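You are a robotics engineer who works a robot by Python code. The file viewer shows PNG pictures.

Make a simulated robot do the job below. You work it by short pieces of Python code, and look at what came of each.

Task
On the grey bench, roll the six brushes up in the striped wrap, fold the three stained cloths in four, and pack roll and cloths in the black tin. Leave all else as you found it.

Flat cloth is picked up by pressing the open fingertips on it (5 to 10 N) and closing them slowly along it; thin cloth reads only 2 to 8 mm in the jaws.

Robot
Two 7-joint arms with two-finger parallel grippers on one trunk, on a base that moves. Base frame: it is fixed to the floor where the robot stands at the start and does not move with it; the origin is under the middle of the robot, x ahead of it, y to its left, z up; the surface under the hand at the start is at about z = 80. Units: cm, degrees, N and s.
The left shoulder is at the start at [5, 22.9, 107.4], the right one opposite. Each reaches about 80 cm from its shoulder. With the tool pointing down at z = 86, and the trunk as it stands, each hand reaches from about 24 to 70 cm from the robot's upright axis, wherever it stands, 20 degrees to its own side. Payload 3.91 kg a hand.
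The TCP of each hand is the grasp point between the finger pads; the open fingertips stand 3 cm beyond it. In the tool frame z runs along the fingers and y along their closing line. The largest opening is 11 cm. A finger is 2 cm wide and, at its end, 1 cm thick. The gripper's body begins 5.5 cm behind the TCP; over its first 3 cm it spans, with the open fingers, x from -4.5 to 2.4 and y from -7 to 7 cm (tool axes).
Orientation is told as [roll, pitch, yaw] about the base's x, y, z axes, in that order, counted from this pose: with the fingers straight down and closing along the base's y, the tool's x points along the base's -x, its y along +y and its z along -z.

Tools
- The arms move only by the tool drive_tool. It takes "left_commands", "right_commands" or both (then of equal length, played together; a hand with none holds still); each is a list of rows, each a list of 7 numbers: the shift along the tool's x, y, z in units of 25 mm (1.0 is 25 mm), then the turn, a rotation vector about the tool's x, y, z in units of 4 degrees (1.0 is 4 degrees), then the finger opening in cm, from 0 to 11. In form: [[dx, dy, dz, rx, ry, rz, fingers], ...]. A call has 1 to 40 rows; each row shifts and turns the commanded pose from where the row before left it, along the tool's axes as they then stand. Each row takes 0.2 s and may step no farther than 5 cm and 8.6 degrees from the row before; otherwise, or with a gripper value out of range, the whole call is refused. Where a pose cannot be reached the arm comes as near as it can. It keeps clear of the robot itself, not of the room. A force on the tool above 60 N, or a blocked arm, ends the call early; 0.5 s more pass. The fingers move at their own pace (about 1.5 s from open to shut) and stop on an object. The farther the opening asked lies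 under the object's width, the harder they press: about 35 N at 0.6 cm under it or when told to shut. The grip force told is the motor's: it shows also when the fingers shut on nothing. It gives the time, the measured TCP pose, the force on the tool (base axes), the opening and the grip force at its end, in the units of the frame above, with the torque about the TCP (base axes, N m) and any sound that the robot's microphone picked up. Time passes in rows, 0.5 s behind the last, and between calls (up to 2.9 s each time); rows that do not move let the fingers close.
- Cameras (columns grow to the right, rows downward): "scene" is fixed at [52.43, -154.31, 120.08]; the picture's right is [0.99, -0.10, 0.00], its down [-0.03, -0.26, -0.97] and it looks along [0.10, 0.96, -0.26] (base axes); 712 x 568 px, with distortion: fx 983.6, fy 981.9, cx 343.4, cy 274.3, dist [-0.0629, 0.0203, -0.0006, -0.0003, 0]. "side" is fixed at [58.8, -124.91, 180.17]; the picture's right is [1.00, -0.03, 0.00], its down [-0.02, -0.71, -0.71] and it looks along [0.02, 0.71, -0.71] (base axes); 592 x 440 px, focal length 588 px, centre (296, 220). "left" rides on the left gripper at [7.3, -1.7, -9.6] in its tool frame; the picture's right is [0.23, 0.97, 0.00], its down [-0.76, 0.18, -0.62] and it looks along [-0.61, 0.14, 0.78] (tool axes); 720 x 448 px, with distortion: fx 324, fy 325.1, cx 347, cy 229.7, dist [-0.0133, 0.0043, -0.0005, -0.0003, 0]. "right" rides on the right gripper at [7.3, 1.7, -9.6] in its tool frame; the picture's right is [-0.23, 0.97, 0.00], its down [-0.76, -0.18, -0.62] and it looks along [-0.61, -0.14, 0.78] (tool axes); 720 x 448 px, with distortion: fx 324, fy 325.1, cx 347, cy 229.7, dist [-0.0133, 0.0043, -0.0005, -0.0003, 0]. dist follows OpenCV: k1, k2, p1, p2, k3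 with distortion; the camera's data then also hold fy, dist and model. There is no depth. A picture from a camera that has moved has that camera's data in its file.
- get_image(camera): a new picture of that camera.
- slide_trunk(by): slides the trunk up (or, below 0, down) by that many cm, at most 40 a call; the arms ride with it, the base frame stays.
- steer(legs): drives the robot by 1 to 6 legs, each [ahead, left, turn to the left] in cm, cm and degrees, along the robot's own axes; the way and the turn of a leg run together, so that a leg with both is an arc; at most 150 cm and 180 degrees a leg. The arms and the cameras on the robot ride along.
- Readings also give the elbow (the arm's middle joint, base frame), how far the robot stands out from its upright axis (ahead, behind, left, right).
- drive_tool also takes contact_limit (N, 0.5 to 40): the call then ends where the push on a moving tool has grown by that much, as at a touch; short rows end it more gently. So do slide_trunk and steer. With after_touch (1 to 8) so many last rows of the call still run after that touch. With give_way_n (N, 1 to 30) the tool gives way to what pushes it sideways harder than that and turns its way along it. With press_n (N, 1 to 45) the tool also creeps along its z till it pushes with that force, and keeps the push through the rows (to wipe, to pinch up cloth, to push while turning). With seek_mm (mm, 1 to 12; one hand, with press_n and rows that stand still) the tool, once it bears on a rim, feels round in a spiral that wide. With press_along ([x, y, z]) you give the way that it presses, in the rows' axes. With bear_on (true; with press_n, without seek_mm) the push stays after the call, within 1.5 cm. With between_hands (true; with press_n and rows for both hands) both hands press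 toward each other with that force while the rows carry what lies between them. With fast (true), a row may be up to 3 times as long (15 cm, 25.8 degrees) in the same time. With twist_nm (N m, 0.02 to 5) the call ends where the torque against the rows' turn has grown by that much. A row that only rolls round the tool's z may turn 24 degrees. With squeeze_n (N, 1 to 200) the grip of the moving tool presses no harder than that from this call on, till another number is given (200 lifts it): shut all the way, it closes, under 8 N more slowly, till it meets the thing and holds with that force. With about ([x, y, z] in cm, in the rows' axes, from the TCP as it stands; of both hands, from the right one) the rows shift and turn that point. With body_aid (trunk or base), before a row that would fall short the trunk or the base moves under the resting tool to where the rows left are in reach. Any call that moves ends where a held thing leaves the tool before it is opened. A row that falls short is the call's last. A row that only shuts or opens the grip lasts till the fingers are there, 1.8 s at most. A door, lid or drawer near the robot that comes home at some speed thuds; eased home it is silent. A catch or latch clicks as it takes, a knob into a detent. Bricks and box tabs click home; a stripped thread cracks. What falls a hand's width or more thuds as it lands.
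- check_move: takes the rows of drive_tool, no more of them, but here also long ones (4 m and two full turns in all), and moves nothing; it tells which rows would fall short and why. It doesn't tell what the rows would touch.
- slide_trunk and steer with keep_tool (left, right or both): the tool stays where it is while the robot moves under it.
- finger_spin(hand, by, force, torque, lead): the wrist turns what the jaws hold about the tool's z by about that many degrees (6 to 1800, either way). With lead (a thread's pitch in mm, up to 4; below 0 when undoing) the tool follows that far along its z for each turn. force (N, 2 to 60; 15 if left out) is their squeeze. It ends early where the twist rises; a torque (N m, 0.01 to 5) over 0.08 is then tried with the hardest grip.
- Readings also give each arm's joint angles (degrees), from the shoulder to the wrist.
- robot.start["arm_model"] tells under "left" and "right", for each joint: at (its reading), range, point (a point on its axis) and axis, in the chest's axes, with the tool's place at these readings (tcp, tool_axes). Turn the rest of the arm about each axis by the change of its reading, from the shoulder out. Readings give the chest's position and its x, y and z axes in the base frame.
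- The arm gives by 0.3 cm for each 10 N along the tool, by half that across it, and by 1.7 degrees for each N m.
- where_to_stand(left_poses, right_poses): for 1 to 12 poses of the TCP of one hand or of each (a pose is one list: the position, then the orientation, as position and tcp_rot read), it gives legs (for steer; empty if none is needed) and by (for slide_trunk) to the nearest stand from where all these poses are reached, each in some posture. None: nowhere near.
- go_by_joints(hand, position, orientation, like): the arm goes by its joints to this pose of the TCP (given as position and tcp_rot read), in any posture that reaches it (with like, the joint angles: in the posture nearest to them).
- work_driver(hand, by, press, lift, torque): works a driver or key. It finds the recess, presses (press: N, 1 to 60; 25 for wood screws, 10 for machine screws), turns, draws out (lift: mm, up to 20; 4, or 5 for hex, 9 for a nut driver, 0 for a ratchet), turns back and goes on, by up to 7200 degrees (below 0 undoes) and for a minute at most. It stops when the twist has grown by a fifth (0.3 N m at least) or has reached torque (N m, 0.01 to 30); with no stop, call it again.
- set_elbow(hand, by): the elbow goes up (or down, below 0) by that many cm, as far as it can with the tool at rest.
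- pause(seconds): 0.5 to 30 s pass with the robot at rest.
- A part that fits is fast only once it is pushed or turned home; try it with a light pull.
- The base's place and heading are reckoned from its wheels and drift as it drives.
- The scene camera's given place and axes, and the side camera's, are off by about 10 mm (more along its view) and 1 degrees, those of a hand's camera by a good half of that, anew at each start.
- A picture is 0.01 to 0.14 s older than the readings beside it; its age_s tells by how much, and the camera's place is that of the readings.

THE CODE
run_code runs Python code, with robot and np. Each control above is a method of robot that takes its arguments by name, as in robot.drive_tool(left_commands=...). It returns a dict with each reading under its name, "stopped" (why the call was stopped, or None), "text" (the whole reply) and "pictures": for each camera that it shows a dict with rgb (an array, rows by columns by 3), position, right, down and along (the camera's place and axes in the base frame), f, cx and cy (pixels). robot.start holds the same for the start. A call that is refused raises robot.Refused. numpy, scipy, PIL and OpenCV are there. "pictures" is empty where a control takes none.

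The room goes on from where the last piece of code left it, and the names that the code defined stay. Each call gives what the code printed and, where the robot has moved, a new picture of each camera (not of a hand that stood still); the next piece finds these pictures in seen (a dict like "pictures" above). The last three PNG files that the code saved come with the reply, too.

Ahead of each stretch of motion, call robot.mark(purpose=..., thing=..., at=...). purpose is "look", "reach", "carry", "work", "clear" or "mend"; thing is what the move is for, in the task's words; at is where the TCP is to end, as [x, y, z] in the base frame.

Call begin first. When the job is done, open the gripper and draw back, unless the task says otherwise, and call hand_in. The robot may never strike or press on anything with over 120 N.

Request:
begin()

```text
The code runs in /workdir/runs/start0.
time_s: 0.0
left_position: [44.13, 18.51, 100.47]
left_tcp_rot: [-0.2, 0.2, -0.5]
left_ft_force: [0.0, 0.0, 0.0]
left_wrist_torque: [0.0, 0.0, 0.0]
left_grip_width: 10.99
left_grip_force: 0.0
left_joint angles: [110.1, 44.2, -93.9, 102.6, 106.6, -96.6, 58.5]
left_elbow: [27.2, 43.09, 115.4]
right_position: [49.04, -21.65, 100.34]
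right_tcp_rot: [0.2, 0.2, 0.2]
right_ft_force: [0.0, 0.0, 0.0]
right_wrist_torque: [0.0, 0.0, 0.0]
right_grip_width: 10.99
right_grip_force: 0.0
right_joint angles: [108.5, 42.9, -94.9, 90.8, -76.0, 97.5, -131.9]
right_elbow: [27.91, -42.5, 114.9]
trunk travel left (down, up): [-29.4, 20.9]
robot x, y, heading: [-0.47, 0.23, 0.2]
stands out: [54.0, 30.0, 49.0, 49.0]
chest position: [0.01, 0.01, 107.43]
chest axes: [[1.0, 0.0, 0.0], [0.0, 1.0, 0.0], [0.0, 0.0, 1.0]]
at 0 s; pictures: scene, right, left, side
```

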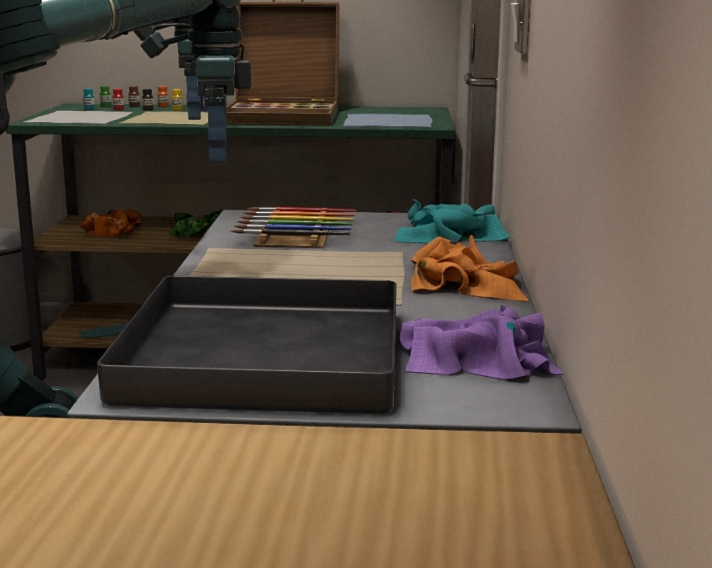

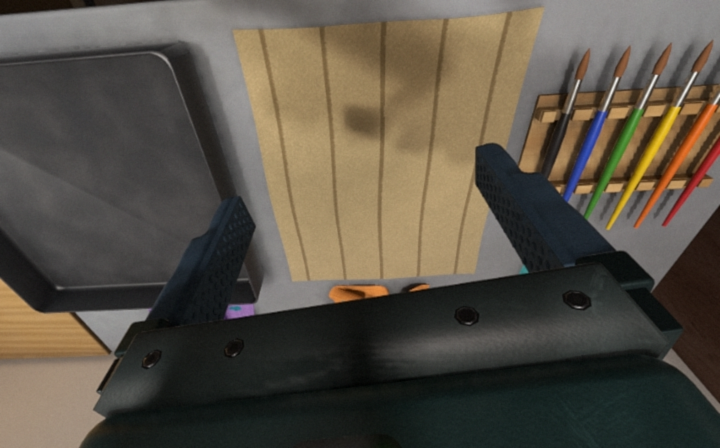

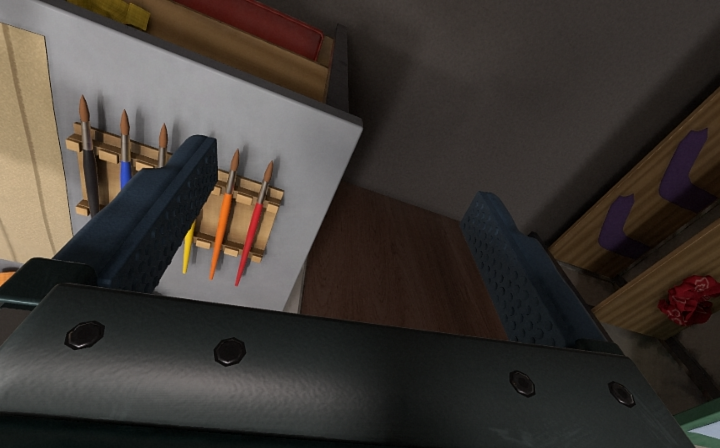

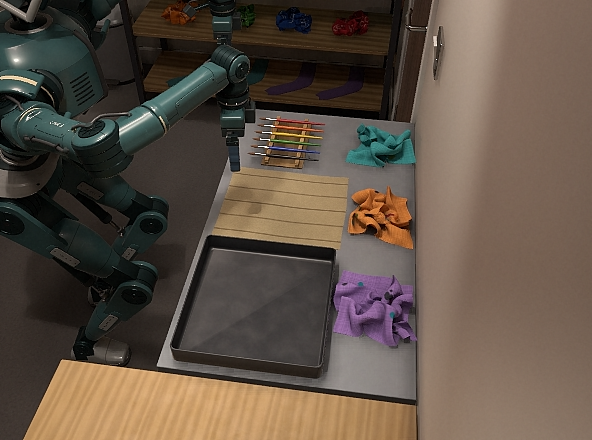

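```python
import numpy as np, cv2, os
from PIL import Image
print(robot.start.keys())
for k,v in robot.start['pictures'].items():
    print(k,{a:(b if a!='rgb' else b.shape) for a,b in v.items()})
print(robot.start['arm_model'])
print(os.getcwd())
P=robot.start['pictures']
def crop(p,box,s,name):
    im=Image.fromarray(p['rgb']).crop(box)
    im=im.resize((int(im.width*s),int(im.height*s)),Image.BICUBIC); im.save(name)
crop(P['side'],(140,90,440,410),3.5,'a.png')
crop(P['scene'],(60,170,600,450),2.4,'b.png')
print([m for m in dir(robot) if not m.startswith('_')])
```

```text
dict_keys(['stopped', 'text', 'time_s', 'left_position', 'left_tcp_rot', 'left_ft_force', 'left_wrist_torque', 'left_grip_width', 'left_grip_force', 'left_joint angles', 'left_elbow', 'right_position', 'right_tcp_rot', 'right_ft_force', 'right_wrist_torque', 'right_grip_width', 'right_grip_force', 'right_joint angles', 'right_elbow', 'trunk travel left (down, up)', 'robot x, y, heading', 'stands out', 'chest position', 'chest axes', 'pictures', 'arm_model'])
scene {'position': array([  52.43, -154.31,  120.08]), 'right': array([ 0.9948, -0.1016,  0.    ]), 'down': array([-0.0261, -0.2555, -0.9665]), 'along': array([ 0.0982,  0.9615, -0.2568]), 'f': 983.6, 'cx': 343.4, 'cy': 274.3, 'fy': 981.9, 'dist': array([-0.0629,  0.0203, -0.0006, -0.0003,  0.    ]), 'model': 'radial', 'age_s': 0.066, 'rgb': (568, 712, 3)}
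right {'position': array([ 41.81, -20.  , 109.92]), 'right': array([0.2242, 0.9746, 0.0026]), 'down': array([ 0.764 , -0.1774,  0.6203]), 'along': array([ 0.605 , -0.1371, -0.7843]), 'f': 324.0, 'cx': 347.0, 'cy': 229.7, 'fy': 325.1, 'dist': array([-0.0133,  0.0043, -0.0005, -0.0003,  0.    ]), 'model': 'radial', 'age_s': 0.083, 'rgb': (448, 720, 3)}
left {'position': array([ 36.85,  16.91, 110.08]), 'right': array([-0.2194,  0.9757, -0.0029]), 'down': array([0.7652, 0.1739, 0.6199]), 'along': array([ 0.6053,  0.1337, -0.7847]), 'f': 324.0, 'cx': 347.0, 'cy': 229.7, 'fy': 325.1, 'dist': array([-0.0133,  0.0043, -0.0005, -0.0003,  0.    ]), 'model': 'radial', 'age_s': 0.08, 'rgb': (448, 720, 3)}
side {'position': array([  58.8 , -124.91,  180.17]), 'right': array([ 0.9996, -0.0276,  0.    ]), 'down': array([-0.0195, -0.7077, -0.7062]), 'along': array([ 0.0195,  0.706 , -0.708 ]), 'f': 588.1, 'cx': 296.0, 'cy': 220.0, 'age_s': 0.077, 'rgb': (440, 592, 3)}
{'left': {'at': [110.06, 44.16, -93.89, 102.64, 106.61, -96.63, 58.51], 'range': [[-66.0, 170.0], [-23.0, 147.0], [-147.0, 147.0], [2.0, 144.0], [-164.0, 164.0], [-115.0, 115.0], [-172.0, 172.0]], 'point': [[5.0, 16.46, 0.0], [5.0, 22.9, 0.0], [11.27, 29.38, 2.29], [27.24, 43.07, 7.98], [33.77, 35.95, 9.65], [44.22, 18.59, 12.03], [44.2, 18.57, 6.53]], 'axis': [[0.0, -1.0, 0.0], [-0.343, 0.0, 0.9393], [-0.6738, -0.6967, -0.246], [0.2978, 0.0486, -0.9534], [-0.5123, 0.8508, -0.1167], [-0.857, -0.5153, 0.0059], [0.0044, 0.0042, 1.0]], 'slides': [False, False, False, False, False, False, False], 'tcp': [44.14, 18.51, -6.97], 'tool_axes': [[-1.0, 0.0083, 0.0043], [0.0082, 1.0, -0.0042], [-0.0044, -0.0042, -1.0]]}, 'right': {'at': [108.55, 42.87, -94.94, 90.78, -76.01, 97.53, -131.91], 'range': [[-66.0, 170.0], [-23.0, 147.0],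 [-147.0, 147.0], [2.0, 144.0], [-164.0, 164.0], [-115.0, 115.0], [-172.0, 172.0]], 'point': [[5.0, -16.46, 0.0], [5.0, -22.9, 0.0], [11.46, -29.23, 2.17], [27.88, -42.53, 7.5], [35.63, -36.77, 9.22], [49.1, -21.69, 11.89], [49.08, -21.67, 6.39]], 'axis': [[0.0, -1.0, 0.0], [0.3181, 0.0, -0.9481], [0.6949, -0.6803, 0.2331], [-0.2614, 0.0631, 0.9632], [0.6604, 0.7394, 0.1308], [-0.7463, 0.6656, 0.0049], [-0.0039, 0.003, -1.0]], 'slides': [False, False, False, False, False, False, False], 'tcp': [49.03, -21.63, -7.11], 'tool_axes': [[-1.0, -0.0032, 0.0039], [-0.0032, 1.0, 0.003], [-0.0039, 0.003, -1.0]]}}
/workdir/runs/start0
['Refused', 'start']
at 0 s; pictures: a.png, b.png
```

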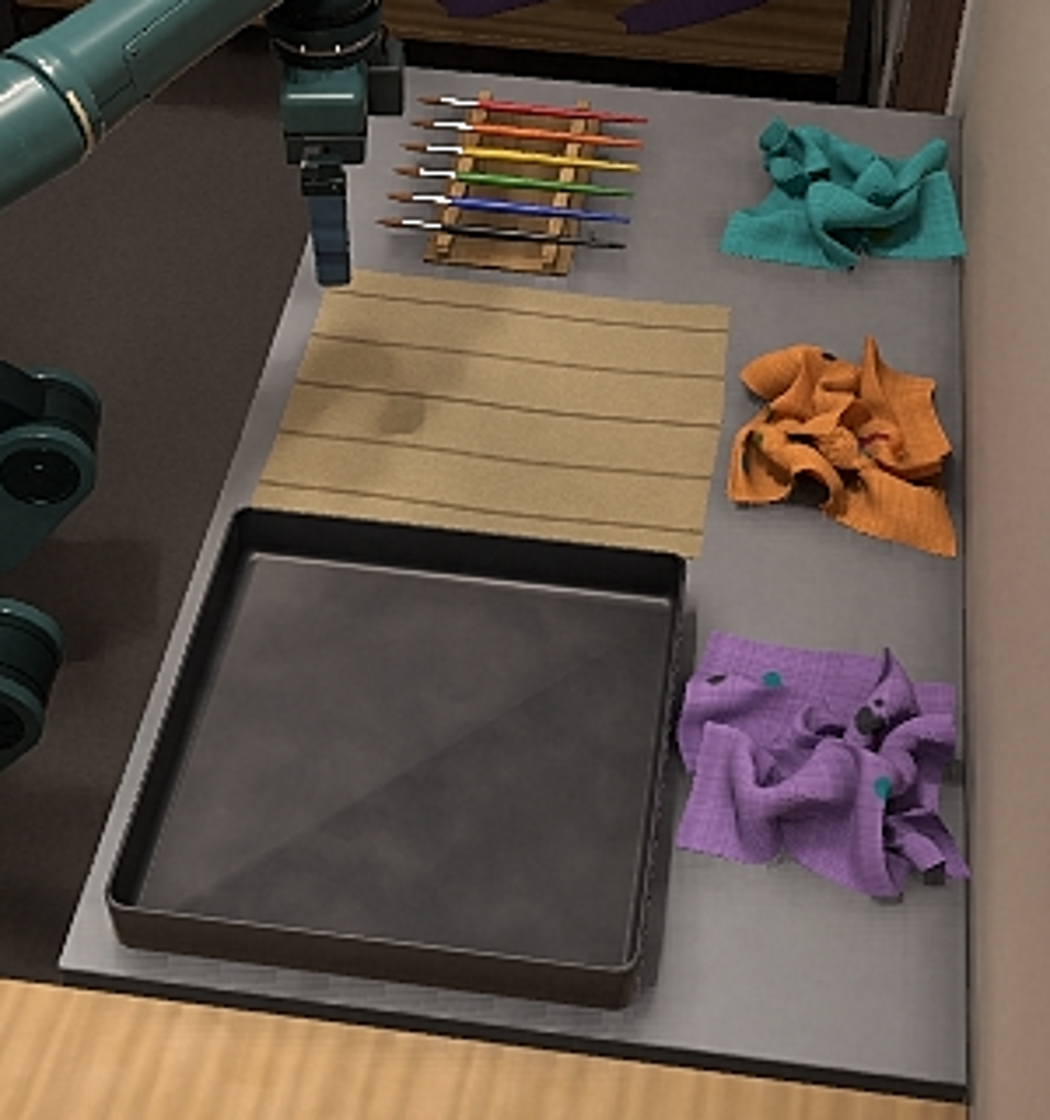

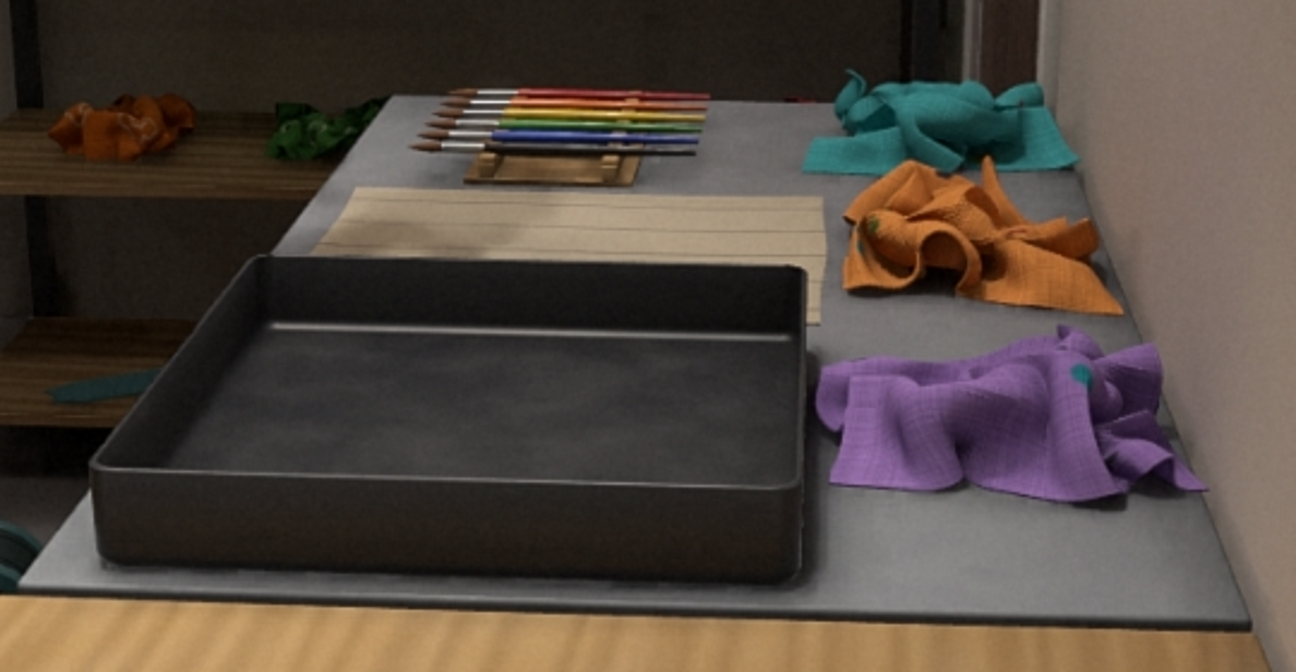

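```python
from scipy.spatial.transform import Rotation as Rot
def Kd(p):
    K=np.array([[p['f'],0,p['cx']],[0,p.get('fy',p['f']),p['cy']],[0,0,1.]])
    d=np.array(p.get('dist',np.zeros(5)),float)
    return K,d
def camR(p): return np.array([p['right'],p['down'],p['along']],float)
def proj(p,X):
    X=np.atleast_2d(np.array(X,float))
    K,d=Kd(p); c=(X-p['position'])@camR(p).T
    z=np.where(c[:,2]>1e-3,c[:,2],1e-3)
    x=c[:,0]/z;y=c[:,1]/z;r2=x*x+y*y
    r2c=np.minimum(r2,4)
    f=1+d[0]*r2c+d[1]*r2c**2+d[4]*r2c**3
    xd=x*f+2*d[2]*x*y+d[3]*(r2+2*x*x); yd=y*f+d[2]*(r2+2*y*y)+2*d[3]*x*y
    return np.stack([K[0,0]*xd+K[0,2],K[1,1]*yd+K[1,2]],1)
def ray(p,uv):
    K,d=Kd(p)
    n=cv2.undistortPoints(np.array(uv,float).reshape(-1,1,2),K,d).reshape(-1,2)
    v=np.c_[n,np.ones(len(n))]@camR(p)
    return v/np.linalg.norm(v,axis=1,keepdims=True)
def onz(p,uv,z):
    v=ray(p,uv); t=(z-p['position'][2])/v[:,2]
    return p['position']+v*t[:,None]
def tri(obs):
    A=np.zeros((3,3));b=np.zeros(3)
    for p,uv in obs:
        v=ray(p,uv)[0];M=np.eye(3)-np.outer(v,v);A+=M;b+=M@p['position']
    X=np.linalg.solve(A,b)
    return X,[np.round(proj(p,X)[0]-uv,1) for p,uv in obs]
def ortho(p,z,xr,yr,s,grid=5):
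    # image: right = +x, up = +y
    xs=np.arange(xr[0],xr[1],1/s); ys=np.arange(yr[1],yr[0],-1/s)
    XX,YY=np.meshgrid(xs,ys)
    uv=proj(p,np.c_[XX.ravel(),YY.ravel(),np.full(XX.size,z)]).astype(np.float32)
    im=cv2.remap(np.ascontiguousarray(p['rgb']),uv[:,0].reshape(XX.shape),uv[:,1].reshape(XX.shape),cv2.INTER_CUBIC)
    if grid:
        ov=im.copy()
        for x in np.arange(np.ceil(xr[0]/grid)*grid,xr[1],grid):
            u=int(round((x-xr[0])*s)); cv2.line(ov,(u,0),(u,im.shape[0]),(255,255,255),1)
        for y in np.arange(np.ceil(yr[0]/grid)*grid,yr[1],grid):
            v=int(round((yr[1]-y)*s)); cv2.line(ov,(0,v),(im.shape[1],v),(255,255,255),1)
        im=cv2.addWeighted(im,0.78,ov,0.22,0)
        for x in np.arange(np.ceil(xr[0]/grid)*grid,xr[1],grid):
            u=int(round((x-xr[0])*s)); cv2.putText(im,'%g'%x,(u+2,12),0,0.4,(255,255,0),1)
        for y in np.arange(np.ceil(yr[0]/grid)*grid,yr[1],grid):
            v=int(round((yr[1]-y)*s)); cv2.putText(im,'%g'%y,(2,v-2),0,0.4,(255,255,0),1)
    return im
def save(im,name): Image.fromarray(im).save(name)
save(ortho(P['side'],80,(28,95),(-82,25),10),'a.png')
save(ortho(P['right'],80,(28,95),(-82,25),10),'b.png')
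save(ortho(P['left'],80,(28,95),(-30,25),14),'c.png')
# wrap corners
for a,b,c in [((243,168),(207,248),(543,8)),((348.5,177.5),(403.5,252.3),(474,274)),((340,249),(401.5,305),(292,281))]:
    print(tri([(P['side'],a),(P['scene'],b),(P['right'],c)]))
```

```text
(array([47.13388105, -8.68150909, 84.77728138]), [array([-5.5, -5.7]), array([3.7, 6.8]), array([-13.2,  17.3])])
(array([ 75.12831756, -11.50628298,  82.98399113]), [array([-0.5, -4.6]), array([-6.9, 13.9]), array([-0.7, 14.2])])
(array([ 71.44353587, -34.52787452,  81.84566574]), [array([ 0.6, -6. ]), array([-5.8, 14.6]), array([-3.6,  9.1])])
at 0 s; pictures: a.png, b.png, c.png
```

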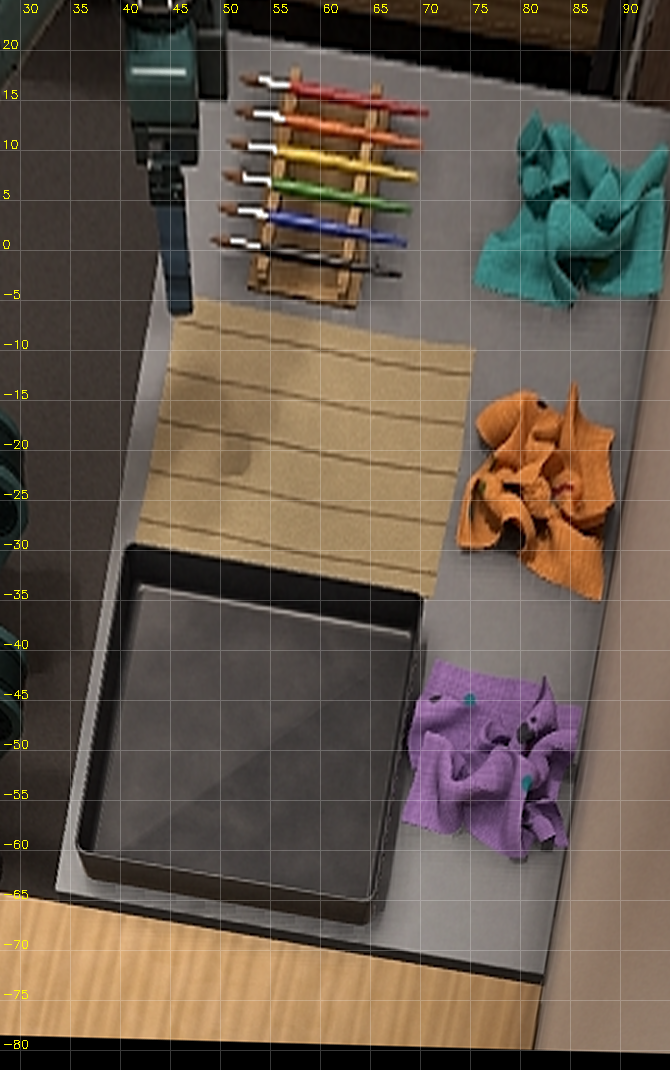

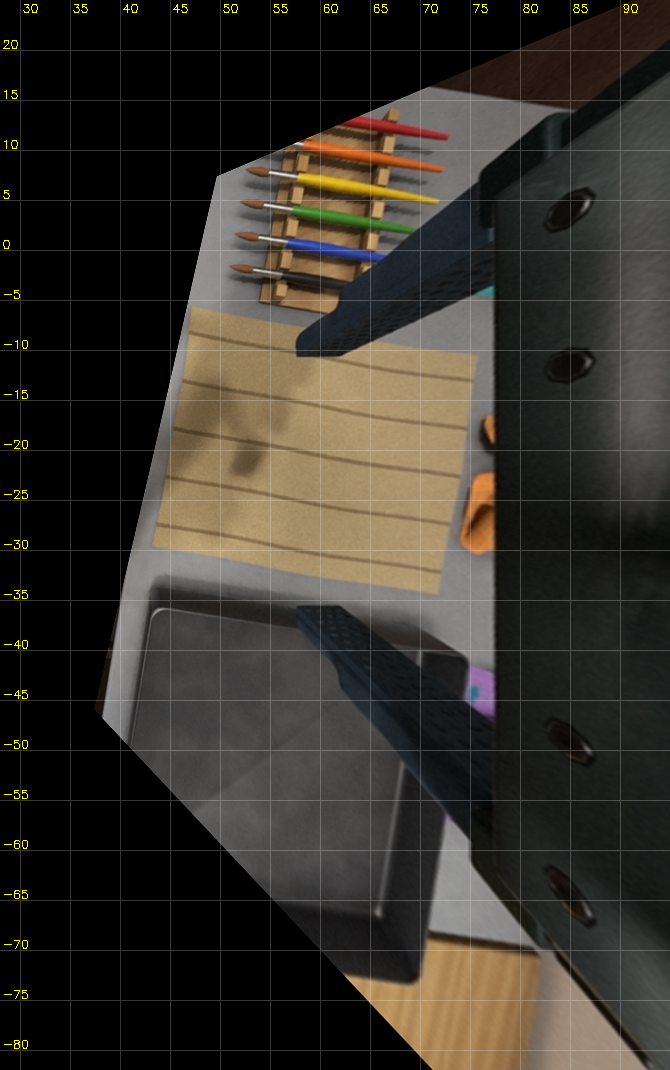

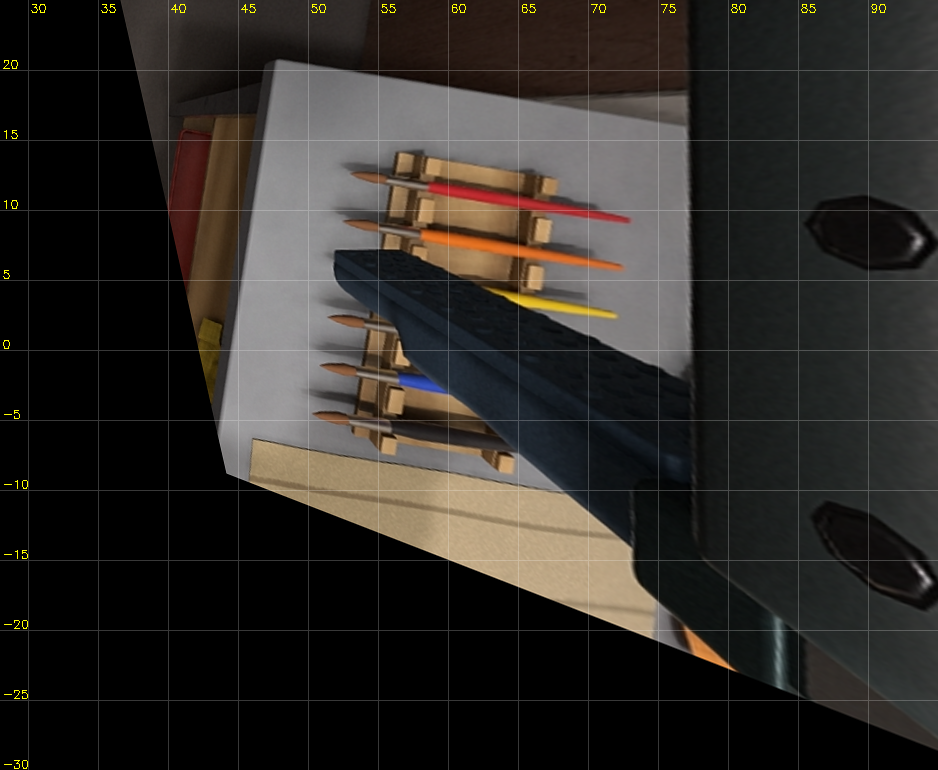

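```python
crop(P['side'],(0,0,300,400),3,'a.png')
crop(P['scene'],(0,0,300,200),4,'b.png')
crop(P['left'],(0,0,380,320),3,'c.png')
for uv,z in [((128,355),8),((100,352),8),((157,275),30),((157,275),45),((168,208),30),((168,208),45),((15,400),0)]:
    print(uv,z,onz(P['side'],uv,z))
print(onz(P['scene'],(70,408),10),onz(P['scene'],(70,408),30))
print(tri([(P['side'],(168,208)),(P['scene'],(75,415))]))
```

```text
(128, 355) 8 [[  5.27027731 -15.79775146   8.        ]]
(100, 352) 8 [[ -4.38873662 -14.36572232   8.        ]]
(157, 275) 30 [[16.39330888  0.4840306  30.        ]]
(157, 275) 45 [[ 20.62917735 -12.04117722  45.        ]]
(168, 208) 30 [[16.00330388 32.37397924 30.        ]]
(168, 208) 45 [[20.27812869 16.66338666 45.        ]]
(15, 400) 0 [[-31.67758498 -26.92761908   0.        ]]
[[  0.53421703 115.74031984  10.        ]] [[ 9.96295667 66.67594487 30.        ]]
(array([22.00250483,  9.36245819, 51.98094486]), [array([-0.8, -0. ]), array([1.5, 0.1])])
at 0 s; pictures: a.png, b.png, c.png
```

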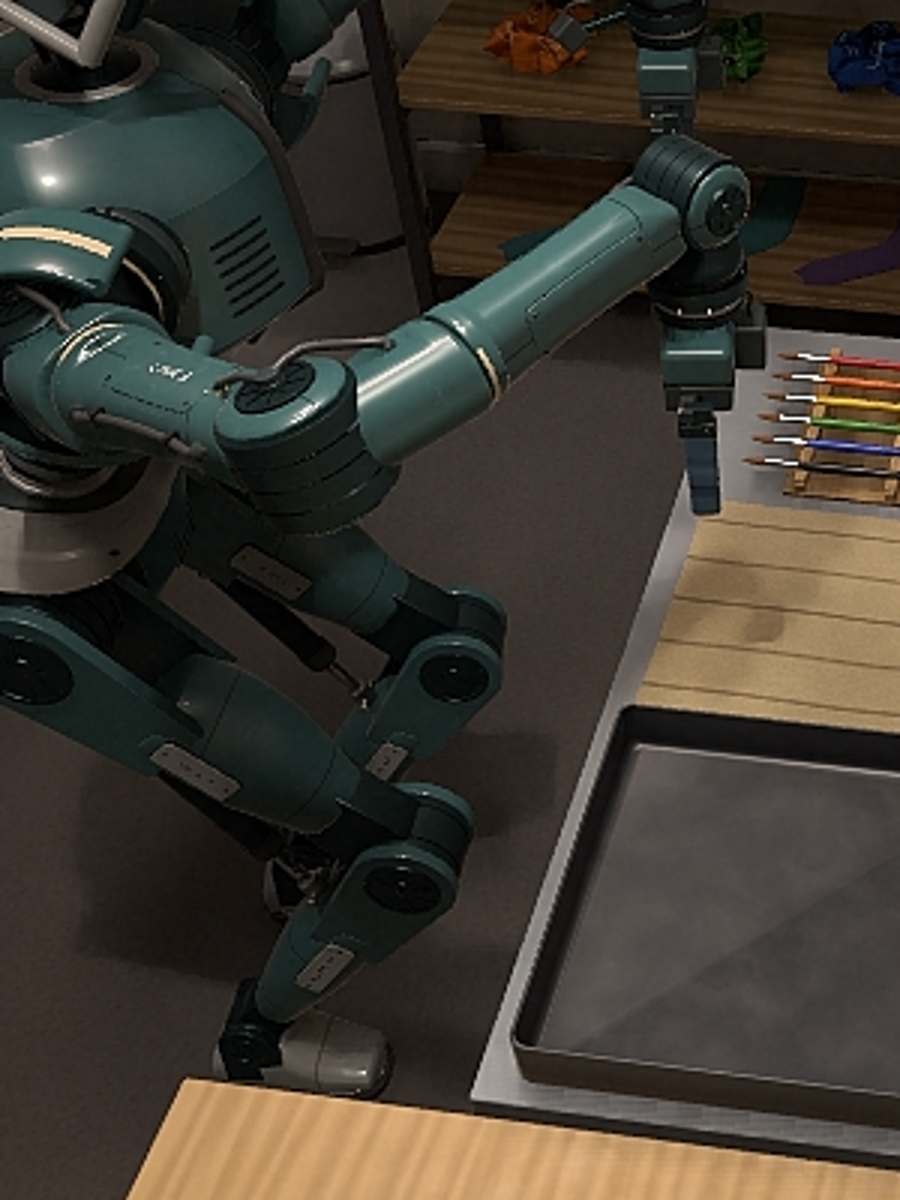

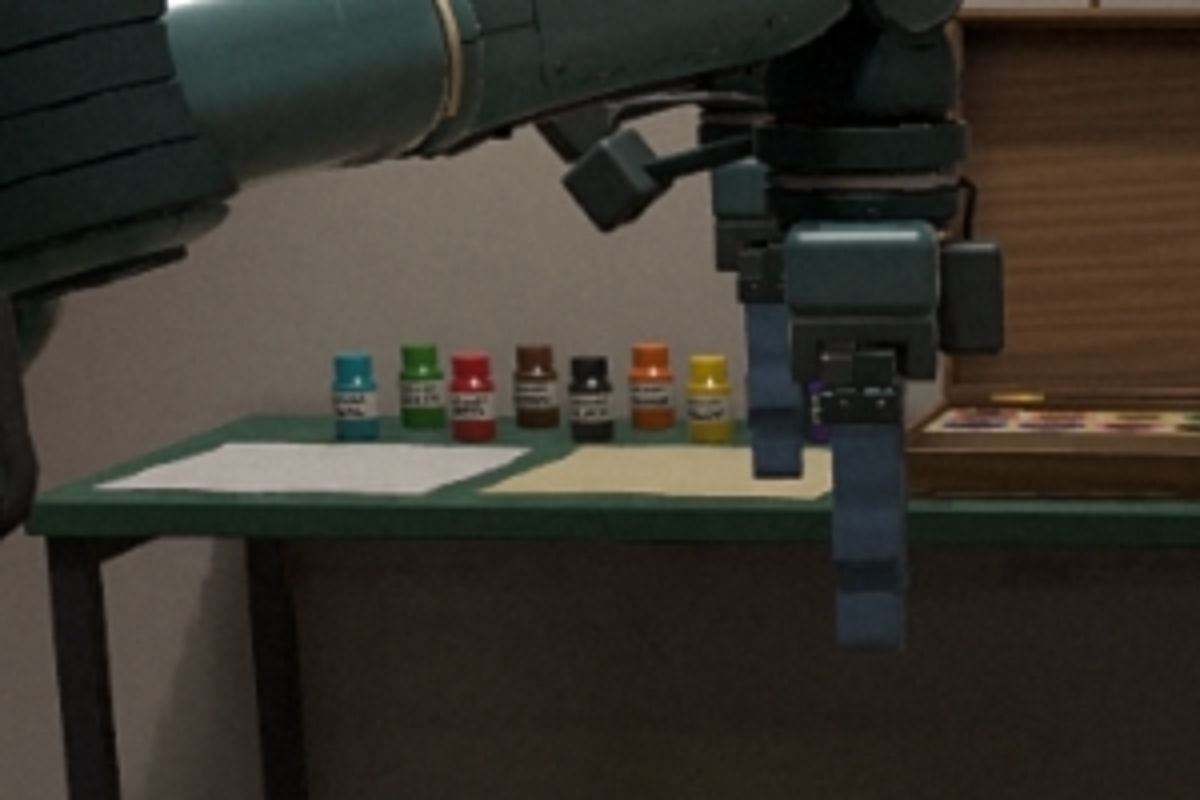

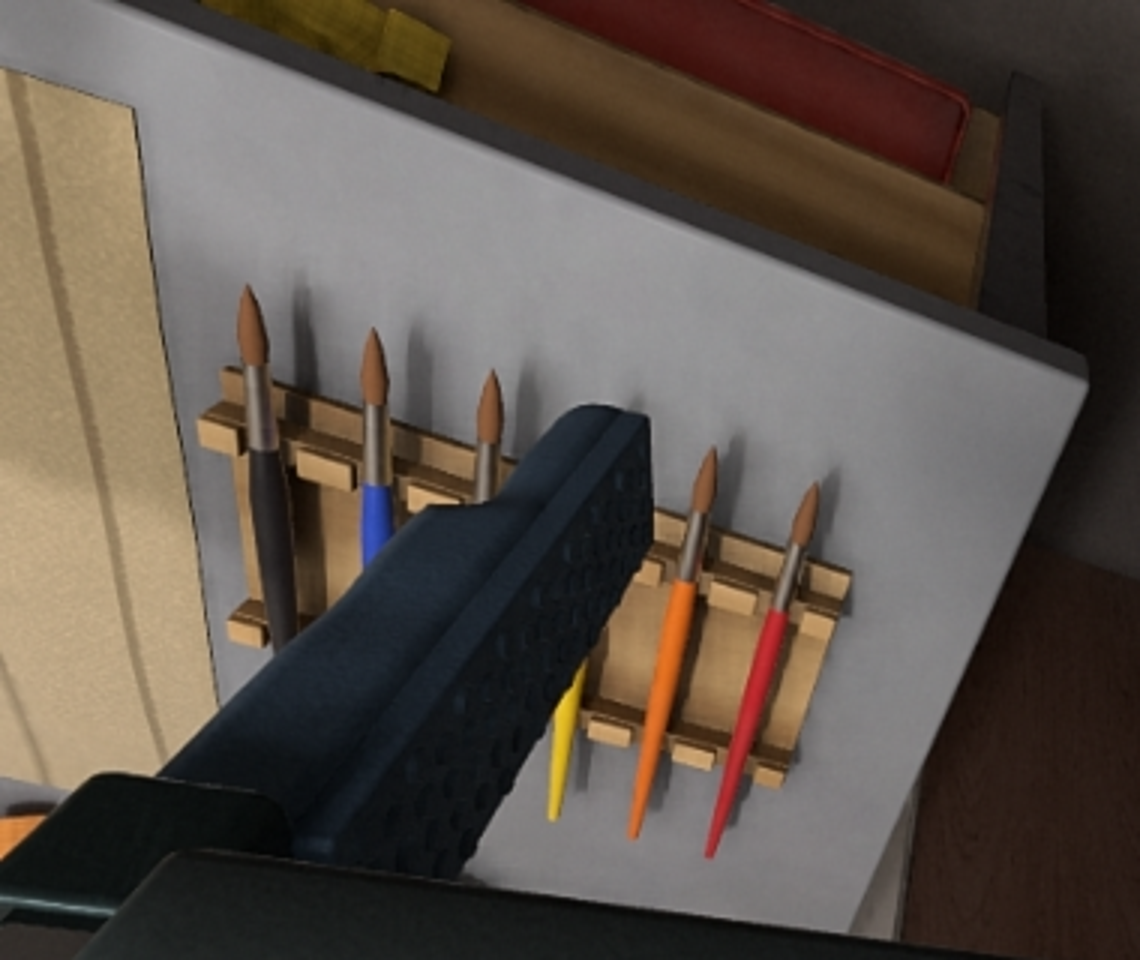

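```python
def zoom(p,box,s,name=None,step=20,pts=None,gain=1.0):
    x0,y0,x1,y1=box
    M=np.array([[s,0,-x0*s],[0,s,-y0*s]],float)
    im=cv2.warpAffine(np.ascontiguousarray(p['rgb']),M,(int((x1-x0)*s),int((y1-y0)*s)),flags=cv2.INTER_CUBIC)
    if gain!=1: im=np.clip(255*(im/255.)**(1/gain),0,255).astype(np.uint8)
    if step:
        for x in range(int(np.ceil(x0/step)*step),x1,step):
            u=int((x-x0)*s); cv2.line(im,(u,0),(u,6),(255,255,0),1); cv2.putText(im,str(x),(u+2,16),0,0.38,(255,255,0),1)
            for y in range(int(np.ceil(y0/step)*step),y1,step):
                v=int((y-y0)*s); cv2.circle(im,(u,v),1,(255,255,255),-1)
        for y in range(int(np.ceil(y0/step)*step),y1,step):
            v=int((y-y0)*s); cv2.line(im,(0,v),(6,v),(255,255,0),1); cv2.putText(im,str(y),(8,v+4),0,0.38,(255,255,0),1)
    if pts is not None:
        for i,q in enumerate(proj(p,pts)):
            if abs(q).max()<1e4:
                cv2.drawMarker(im,(int((q[0]-x0)*s),int((q[1]-y0)*s)),(255,0,0),cv2.MARKER_CROSS,9,1)
    if name: save(im,name)
    return im
zoom(P['right'],(470,0,720,290),4,'a.png')
zoom(P['scene'],(180,190,420,320),5,'b.png')
zoom(P['side'],(200,100,360,260),6,'c.png');
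```

```text
at 0 s; pictures: a.png, b.png, c.png
```

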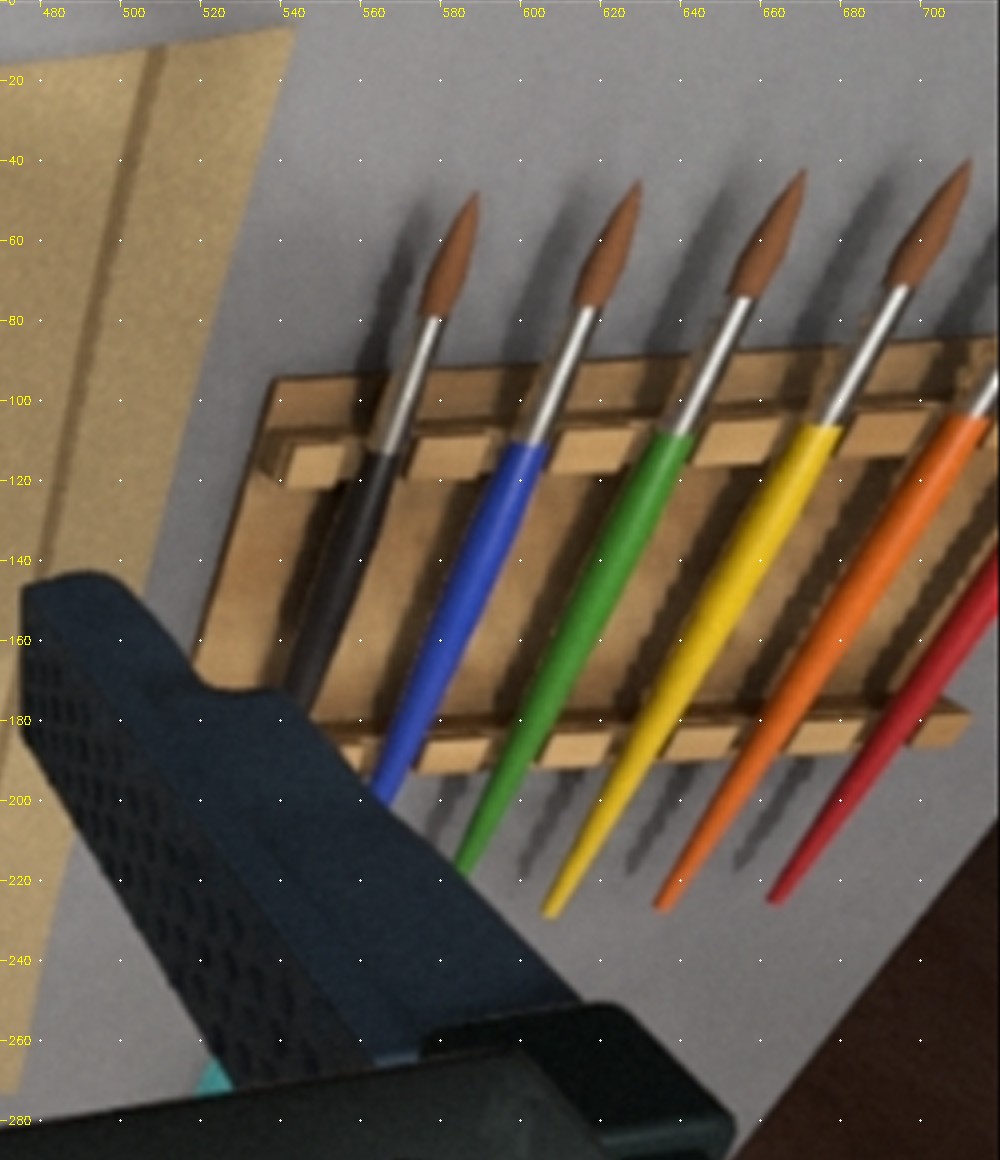

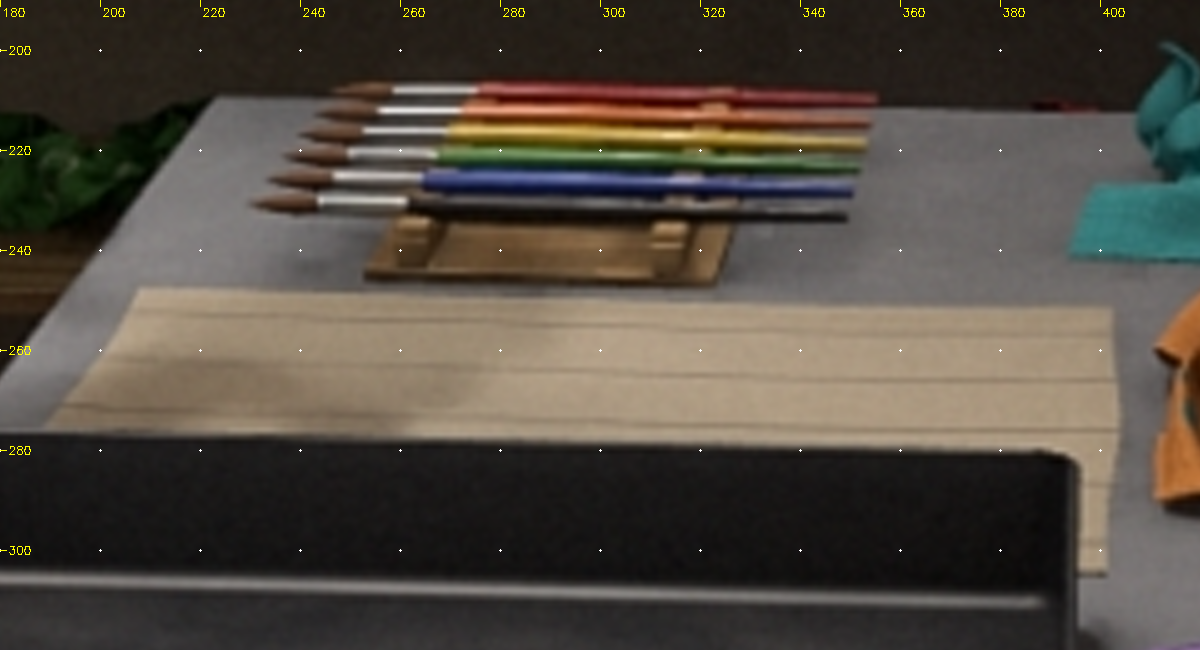

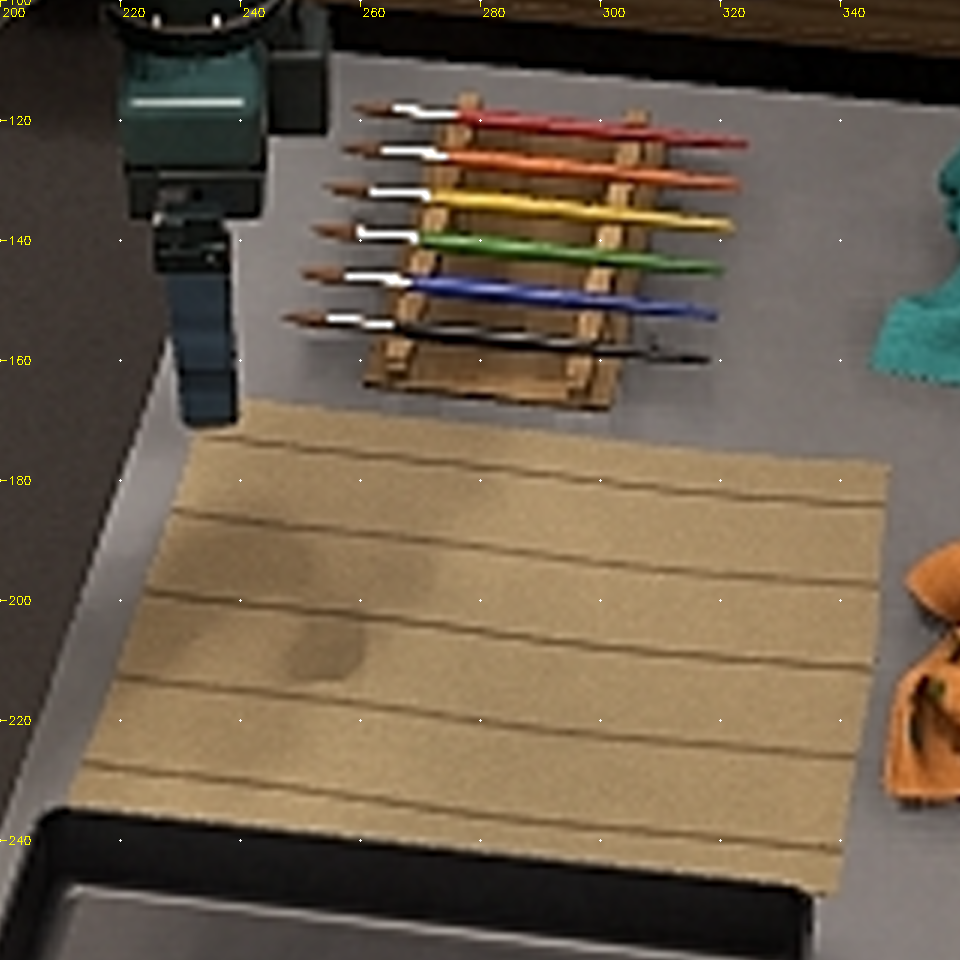

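```python
R0=np.diag([-1.,1,-1])
def rpy2R(rpy): return Rot.from_euler('xyz',rpy,degrees=True).as_matrix()@R0
def R2rpy(R): return Rot.from_matrix(R@R0.T).as_euler('xyz',degrees=True)
S=robot.start
def pose(r,h): return np.array(r[h+'_position'],float), rpy2R(r[h+'_tcp_rot'])
tips=np.array([[sx,sy*5.5,3] for sy in(-1,1) for sx in(1,-1)],float)
ims=[]
for h in('right','left'):
    p,R=pose(S,h); W=p+tips@R.T
    print(h,proj(P[h],W).round(1))
    ims.append(zoom(P[h],(150,120,560,260),3,pts=W,gain=1.6))
save(np.vstack(ims),'a.png')
W=np.vstack([pose(S,h)[0]+np.array([[sx,sy,3] for sy in(-6.5,6.5) for sx in(1,-1)])@pose(S,h)[1].T for h in('right','left')])
print(proj(P['scene'],W).round(1),proj(P['side'],W).round(1))
zoom(P['scene'],(170,80,250,170),8,'b.png',step=10,pts=W,gain=1.5);
```

```text
right [[223.3 190.2]
 [242.  224.4]
 [473.4 137. ]
 [473.1 179.4]]
left [[220.5 137.7]
 [220.8 179.9]
 [469.8 190.8]
 [451.2 224.9]]
[[210.3 195.9]
 [225.9 195.7]
 [212.6 179.3]
 [226.8 179.1]
 [187.3 152.9]
 [199.3 152.7]
 [191.6 143.3]
 [202.8 143.2]] [[233.8 174.7]
 [243.1 174.5]
 [236.2 137.8]
 [244.9 137.7]
 [221.9  74.9]
 [229.5  74.9]
 [225.2  50.2]
 [232.4  50.2]]
at 0 s; pictures: a.png, b.png
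```

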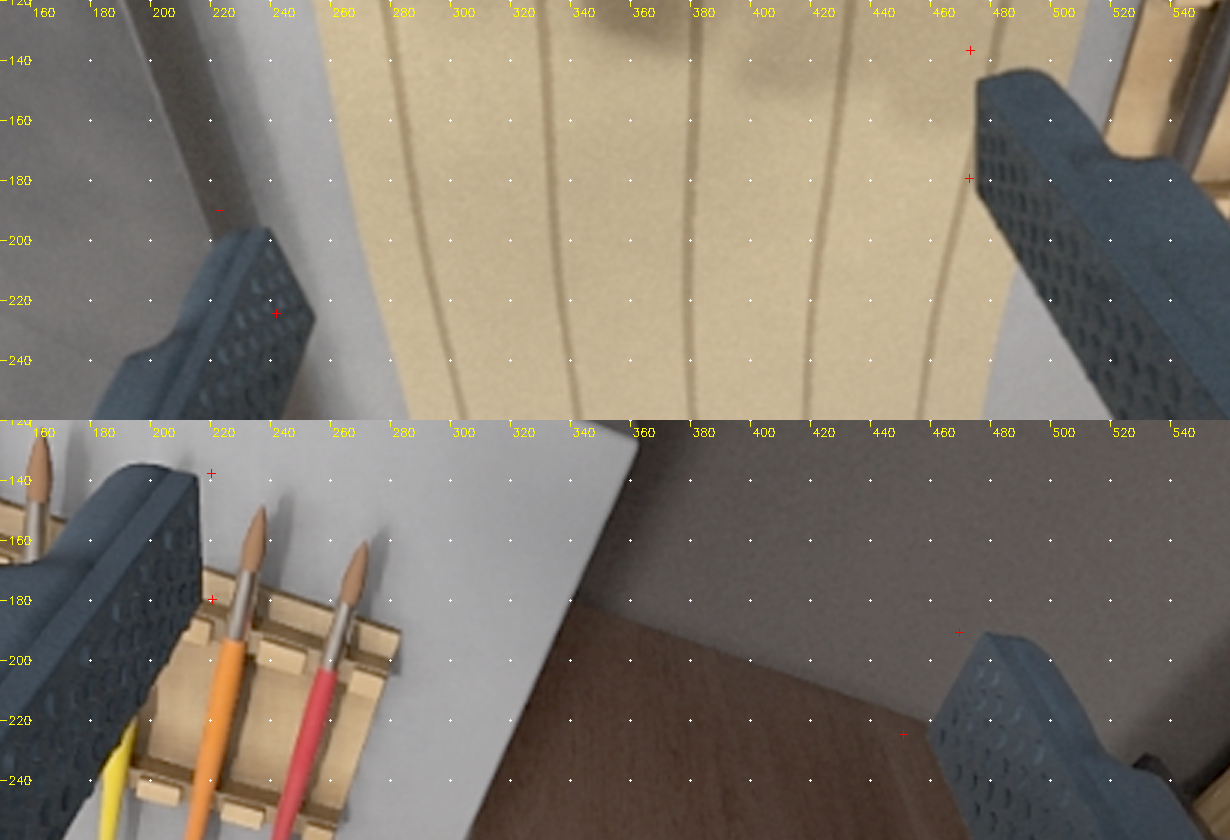

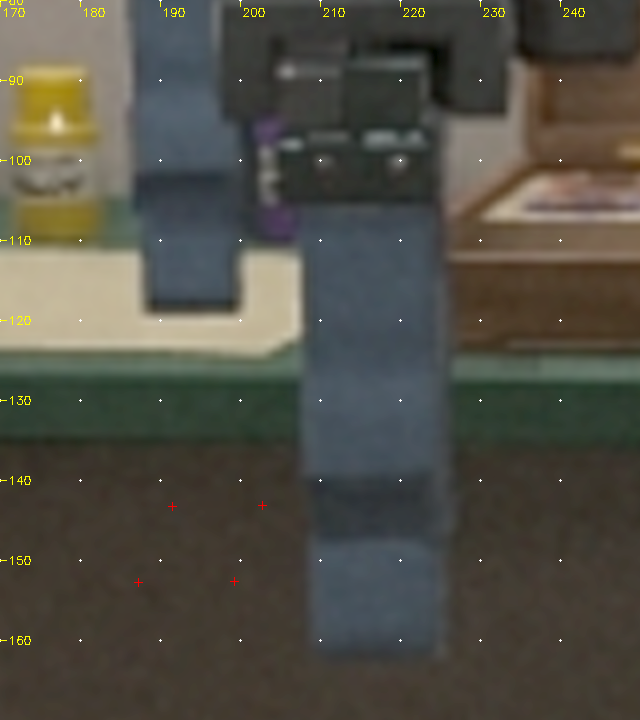

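```python
from scipy.optimize import least_squares
OBS={
'tk':dict(right=(589,48),scene=(230,230.6),side=(247.2,153),left=(82.3,94.7)),
'tb':dict(right=(629.5,45.5),scene=(233.6,225.8),side=(250,145.5),left=(124.3,108.7)),
'tg':dict(right=(670.8,42.3),scene=(237,221.2),side=(251.8,138.3),left=(164,122.7)),
'ty':dict(right=(712.5,39.5),scene=(240,216.6),side=(253.8,131.3)),
'to':dict(scene=(243.2,212.4),side=(256.8,124.8),left=(237.7,148.7)),
'tr':dict(scene=(246.2,208),side=(258.8,118),left=(271.7,160.3)),
'jk':dict(right=(566.5,113.2),scene=(261.6,231),side=(265.7,154.3),left=(87.7,149.3)),
'jb':dict(right=(602.7,111),scene=(264.8,226),side=(268.3,147.2),left=(125,161.3)),
'jg':dict(right=(638.8,108.5),scene=(267.6,221.2),side=(269.8,139.7)),
'jy':dict(right=(675.8,106.5),scene=(269.8,216.6),side=(271.8,132.5)),
'jo':dict(right=(712.5,104.2),scene=(272.6,212.2),side=(274.5,126.2),left=(228,193.7)),
'jr':dict(scene=(275.4,208.2),side=(276.5,119.5),left=(259,203.7)),
'ek':dict(scene=(349.6,233.4),side=(318.3,160)),
'eb':dict(scene=(350.8,228.4),side=(319.7,152.7)),
'eg':dict(scene=(352.2,223.6),side=(320.8,145)),
'ey':dict(right=(607.5,229),scene=(353.4,219),side=(322.3,137.7),left=(184.7,273.3)),
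'eo':dict(right=(635.5,227.2),scene=(354.4,214.4),side=(323.3,130.8),left=(211,279.3)),
'er':dict(right=(663.5,225.8),scene=(355.6,210),side=(324.5,124.2),left=(236.3,285.3)),
'wNL':dict(right=(543.7,6.8),scene=(207.6,247.8),left=(44.3,35.7)),
'wFL':dict(right=(474.5,273.2),scene=(402.4,251.6),side=(348.3,177.5)),
'wFR':dict(right=(292,281),scene=(401.2,304.8),side=(339.7,249.2)),
'wNR':dict(right=(233,30)),
'bNL':dict(scene=(223.2,209.4),left=(362,126.3)),
'bNR':dict(scene=(68,414),side=(157,366)),
'bFR':dict(scene=(581,429),side=(416,399)),
'rk':dict(right=(538.2,95),scene=(252.8,244.2),side=(260.7,163.5)),
}
flat=['wNL','wFL','wFR','wNR','bNL','bNR','bFR']
FT={'right':[(239,196.5),(254.5,226),(475.5,147),(475.5,184)],'left':[(215.5,139),(217,181),(478.5,191),(459,224.5)]}
def adj(p,c):
    # c: shift (cam axes), rotvec deg (cam axes)
    R=camR(p); q=dict(p)
    q['position']=np.array(p['position'])+c[:3]@R
    R2=Rot.from_rotvec(np.radians(c[3:6])).as_matrix().T@R
    q['right'],q['down'],q['along']=R2
    return q
cams=['scene','side','left','right']; names=list(OBS)
X0=[]
for n in names:
    c,uv=list(OBS[n].items())[0]
    if 'side' in OBS[n]: c,uv='side',OBS[n]['side']
    X0.append(onz(P[c],uv,80 if n in flat else 82)[0])
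def unpack(x): return x[:24].reshape(4,6),x[24:30].reshape(2,3),x[30],x[31:].reshape(-1,3)
def res(x):
    C,H,zb,X=unpack(x); Q={c:adj(P[c],C[i]) for i,c in enumerate(cams)}
    for i,h in enumerate(('left','right')): Q[h]['position']=Q[h]['position']+H[i]
    r=[]
    for n,Xp in zip(names,X):
        for c,uv in OBS[n].items(): r+=list((proj(Q[c],Xp)[0]-uv)/0.8)
        if n in flat: r.append((Xp[2]-zb-(0.1 if n[0]=='w' else 0))/0.05)
    for i,h in enumerate(('left','right')):
        p,R=pose(S,h); p=p+H[i]
        r+=list(((proj(Q[h],p+tips@R.T)-FT[h])/1.5).ravel())
        W=p+np.array([[1,-6,3],[-1,-6,3]])@R.T
        r+=list(((proj(Q['scene'],W)-({'right':[(208.7,162),(224.3,162)],'left':[(188,119),(200,119)]}[h]))/1.0).ravel())
        if h=='right': r+=list(((proj(Q['side'],W+[0,-0.2,0])-[(230.3,171),(239.7,171)])/1.0).ravel())
    r+=list((C[:2]/[.7,.7,1.2,.8,.8,.8]).ravel())+list((C[2:]/[.35,.35,.5,.5,.5,.5]).ravel())+list(H.ravel()/0.22)+[(zb-80)/0.6]
    return np.array(r)
sol=least_squares(res,np.r_[np.zeros(30),80,np.ravel(X0)],loss='soft_l1')
C,H,zb,X=unpack(sol.x); print(C.round(2),H.round(2),zb,np.sqrt(np.mean(res(sol.x)**2)))
PT=dict(zip(names,X))
for n in names: print(n,PT[n].round(2))
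CAL=dict(zip(cams,C))
def cal(p,name): return adj(p,CAL[name])
```

```text
[[ 0.01 -0.71  0.58 -2.17 -0.06 -0.14]
 [ 0.29 -0.18  0.3  -0.34  0.14 -0.47]
 [-0.15 -0.32  0.68 -0.85  0.09  0.32]
 [-0.4  -0.18 -0.87 -0.19 -0.08  0.15]] [[ 0.13  0.02 -0.11]
 [-0.19 -0.08  0.09]] 79.75285460560653 0.4276975843970918
tk [49.79 -2.58 81.76]
tb [50.32  0.54 81.73]
tg [50.83  3.68 81.73]
ty [51.35  6.78 81.75]
to [51.94  9.93 81.69]
tr [52.44 13.05 81.72]
jk [54.82 -3.42 81.83]
jb [55.36 -0.31 81.84]
jg [55.83  2.75 81.86]
jy [56.33  5.84 81.91]
jo [56.95  9.05 81.82]
jr [57.52 12.15 81.83]
ek [68.43 -5.7  81.69]
eb [68.94 -2.73 81.73]
eg [69.5   0.59 81.68]
ey [70.05  3.7  81.73]
eo [70.53  6.81 81.71]
er [71.05  9.91 81.7 ]
wNL [46.44 -5.58 79.86]
wFL [ 76.04 -10.57  79.86]
wFR [ 71.92 -35.3   79.84]
wNR [ 42.38 -30.11  79.85]
bNL [48.22 20.76 79.75]
bNR [ 34.66 -64.64  79.76]
bFR [ 83.22 -72.5   79.75]
rk [53.3  -5.29 80.21]
at 0 s; pictures: none, as the robot has not moved
```

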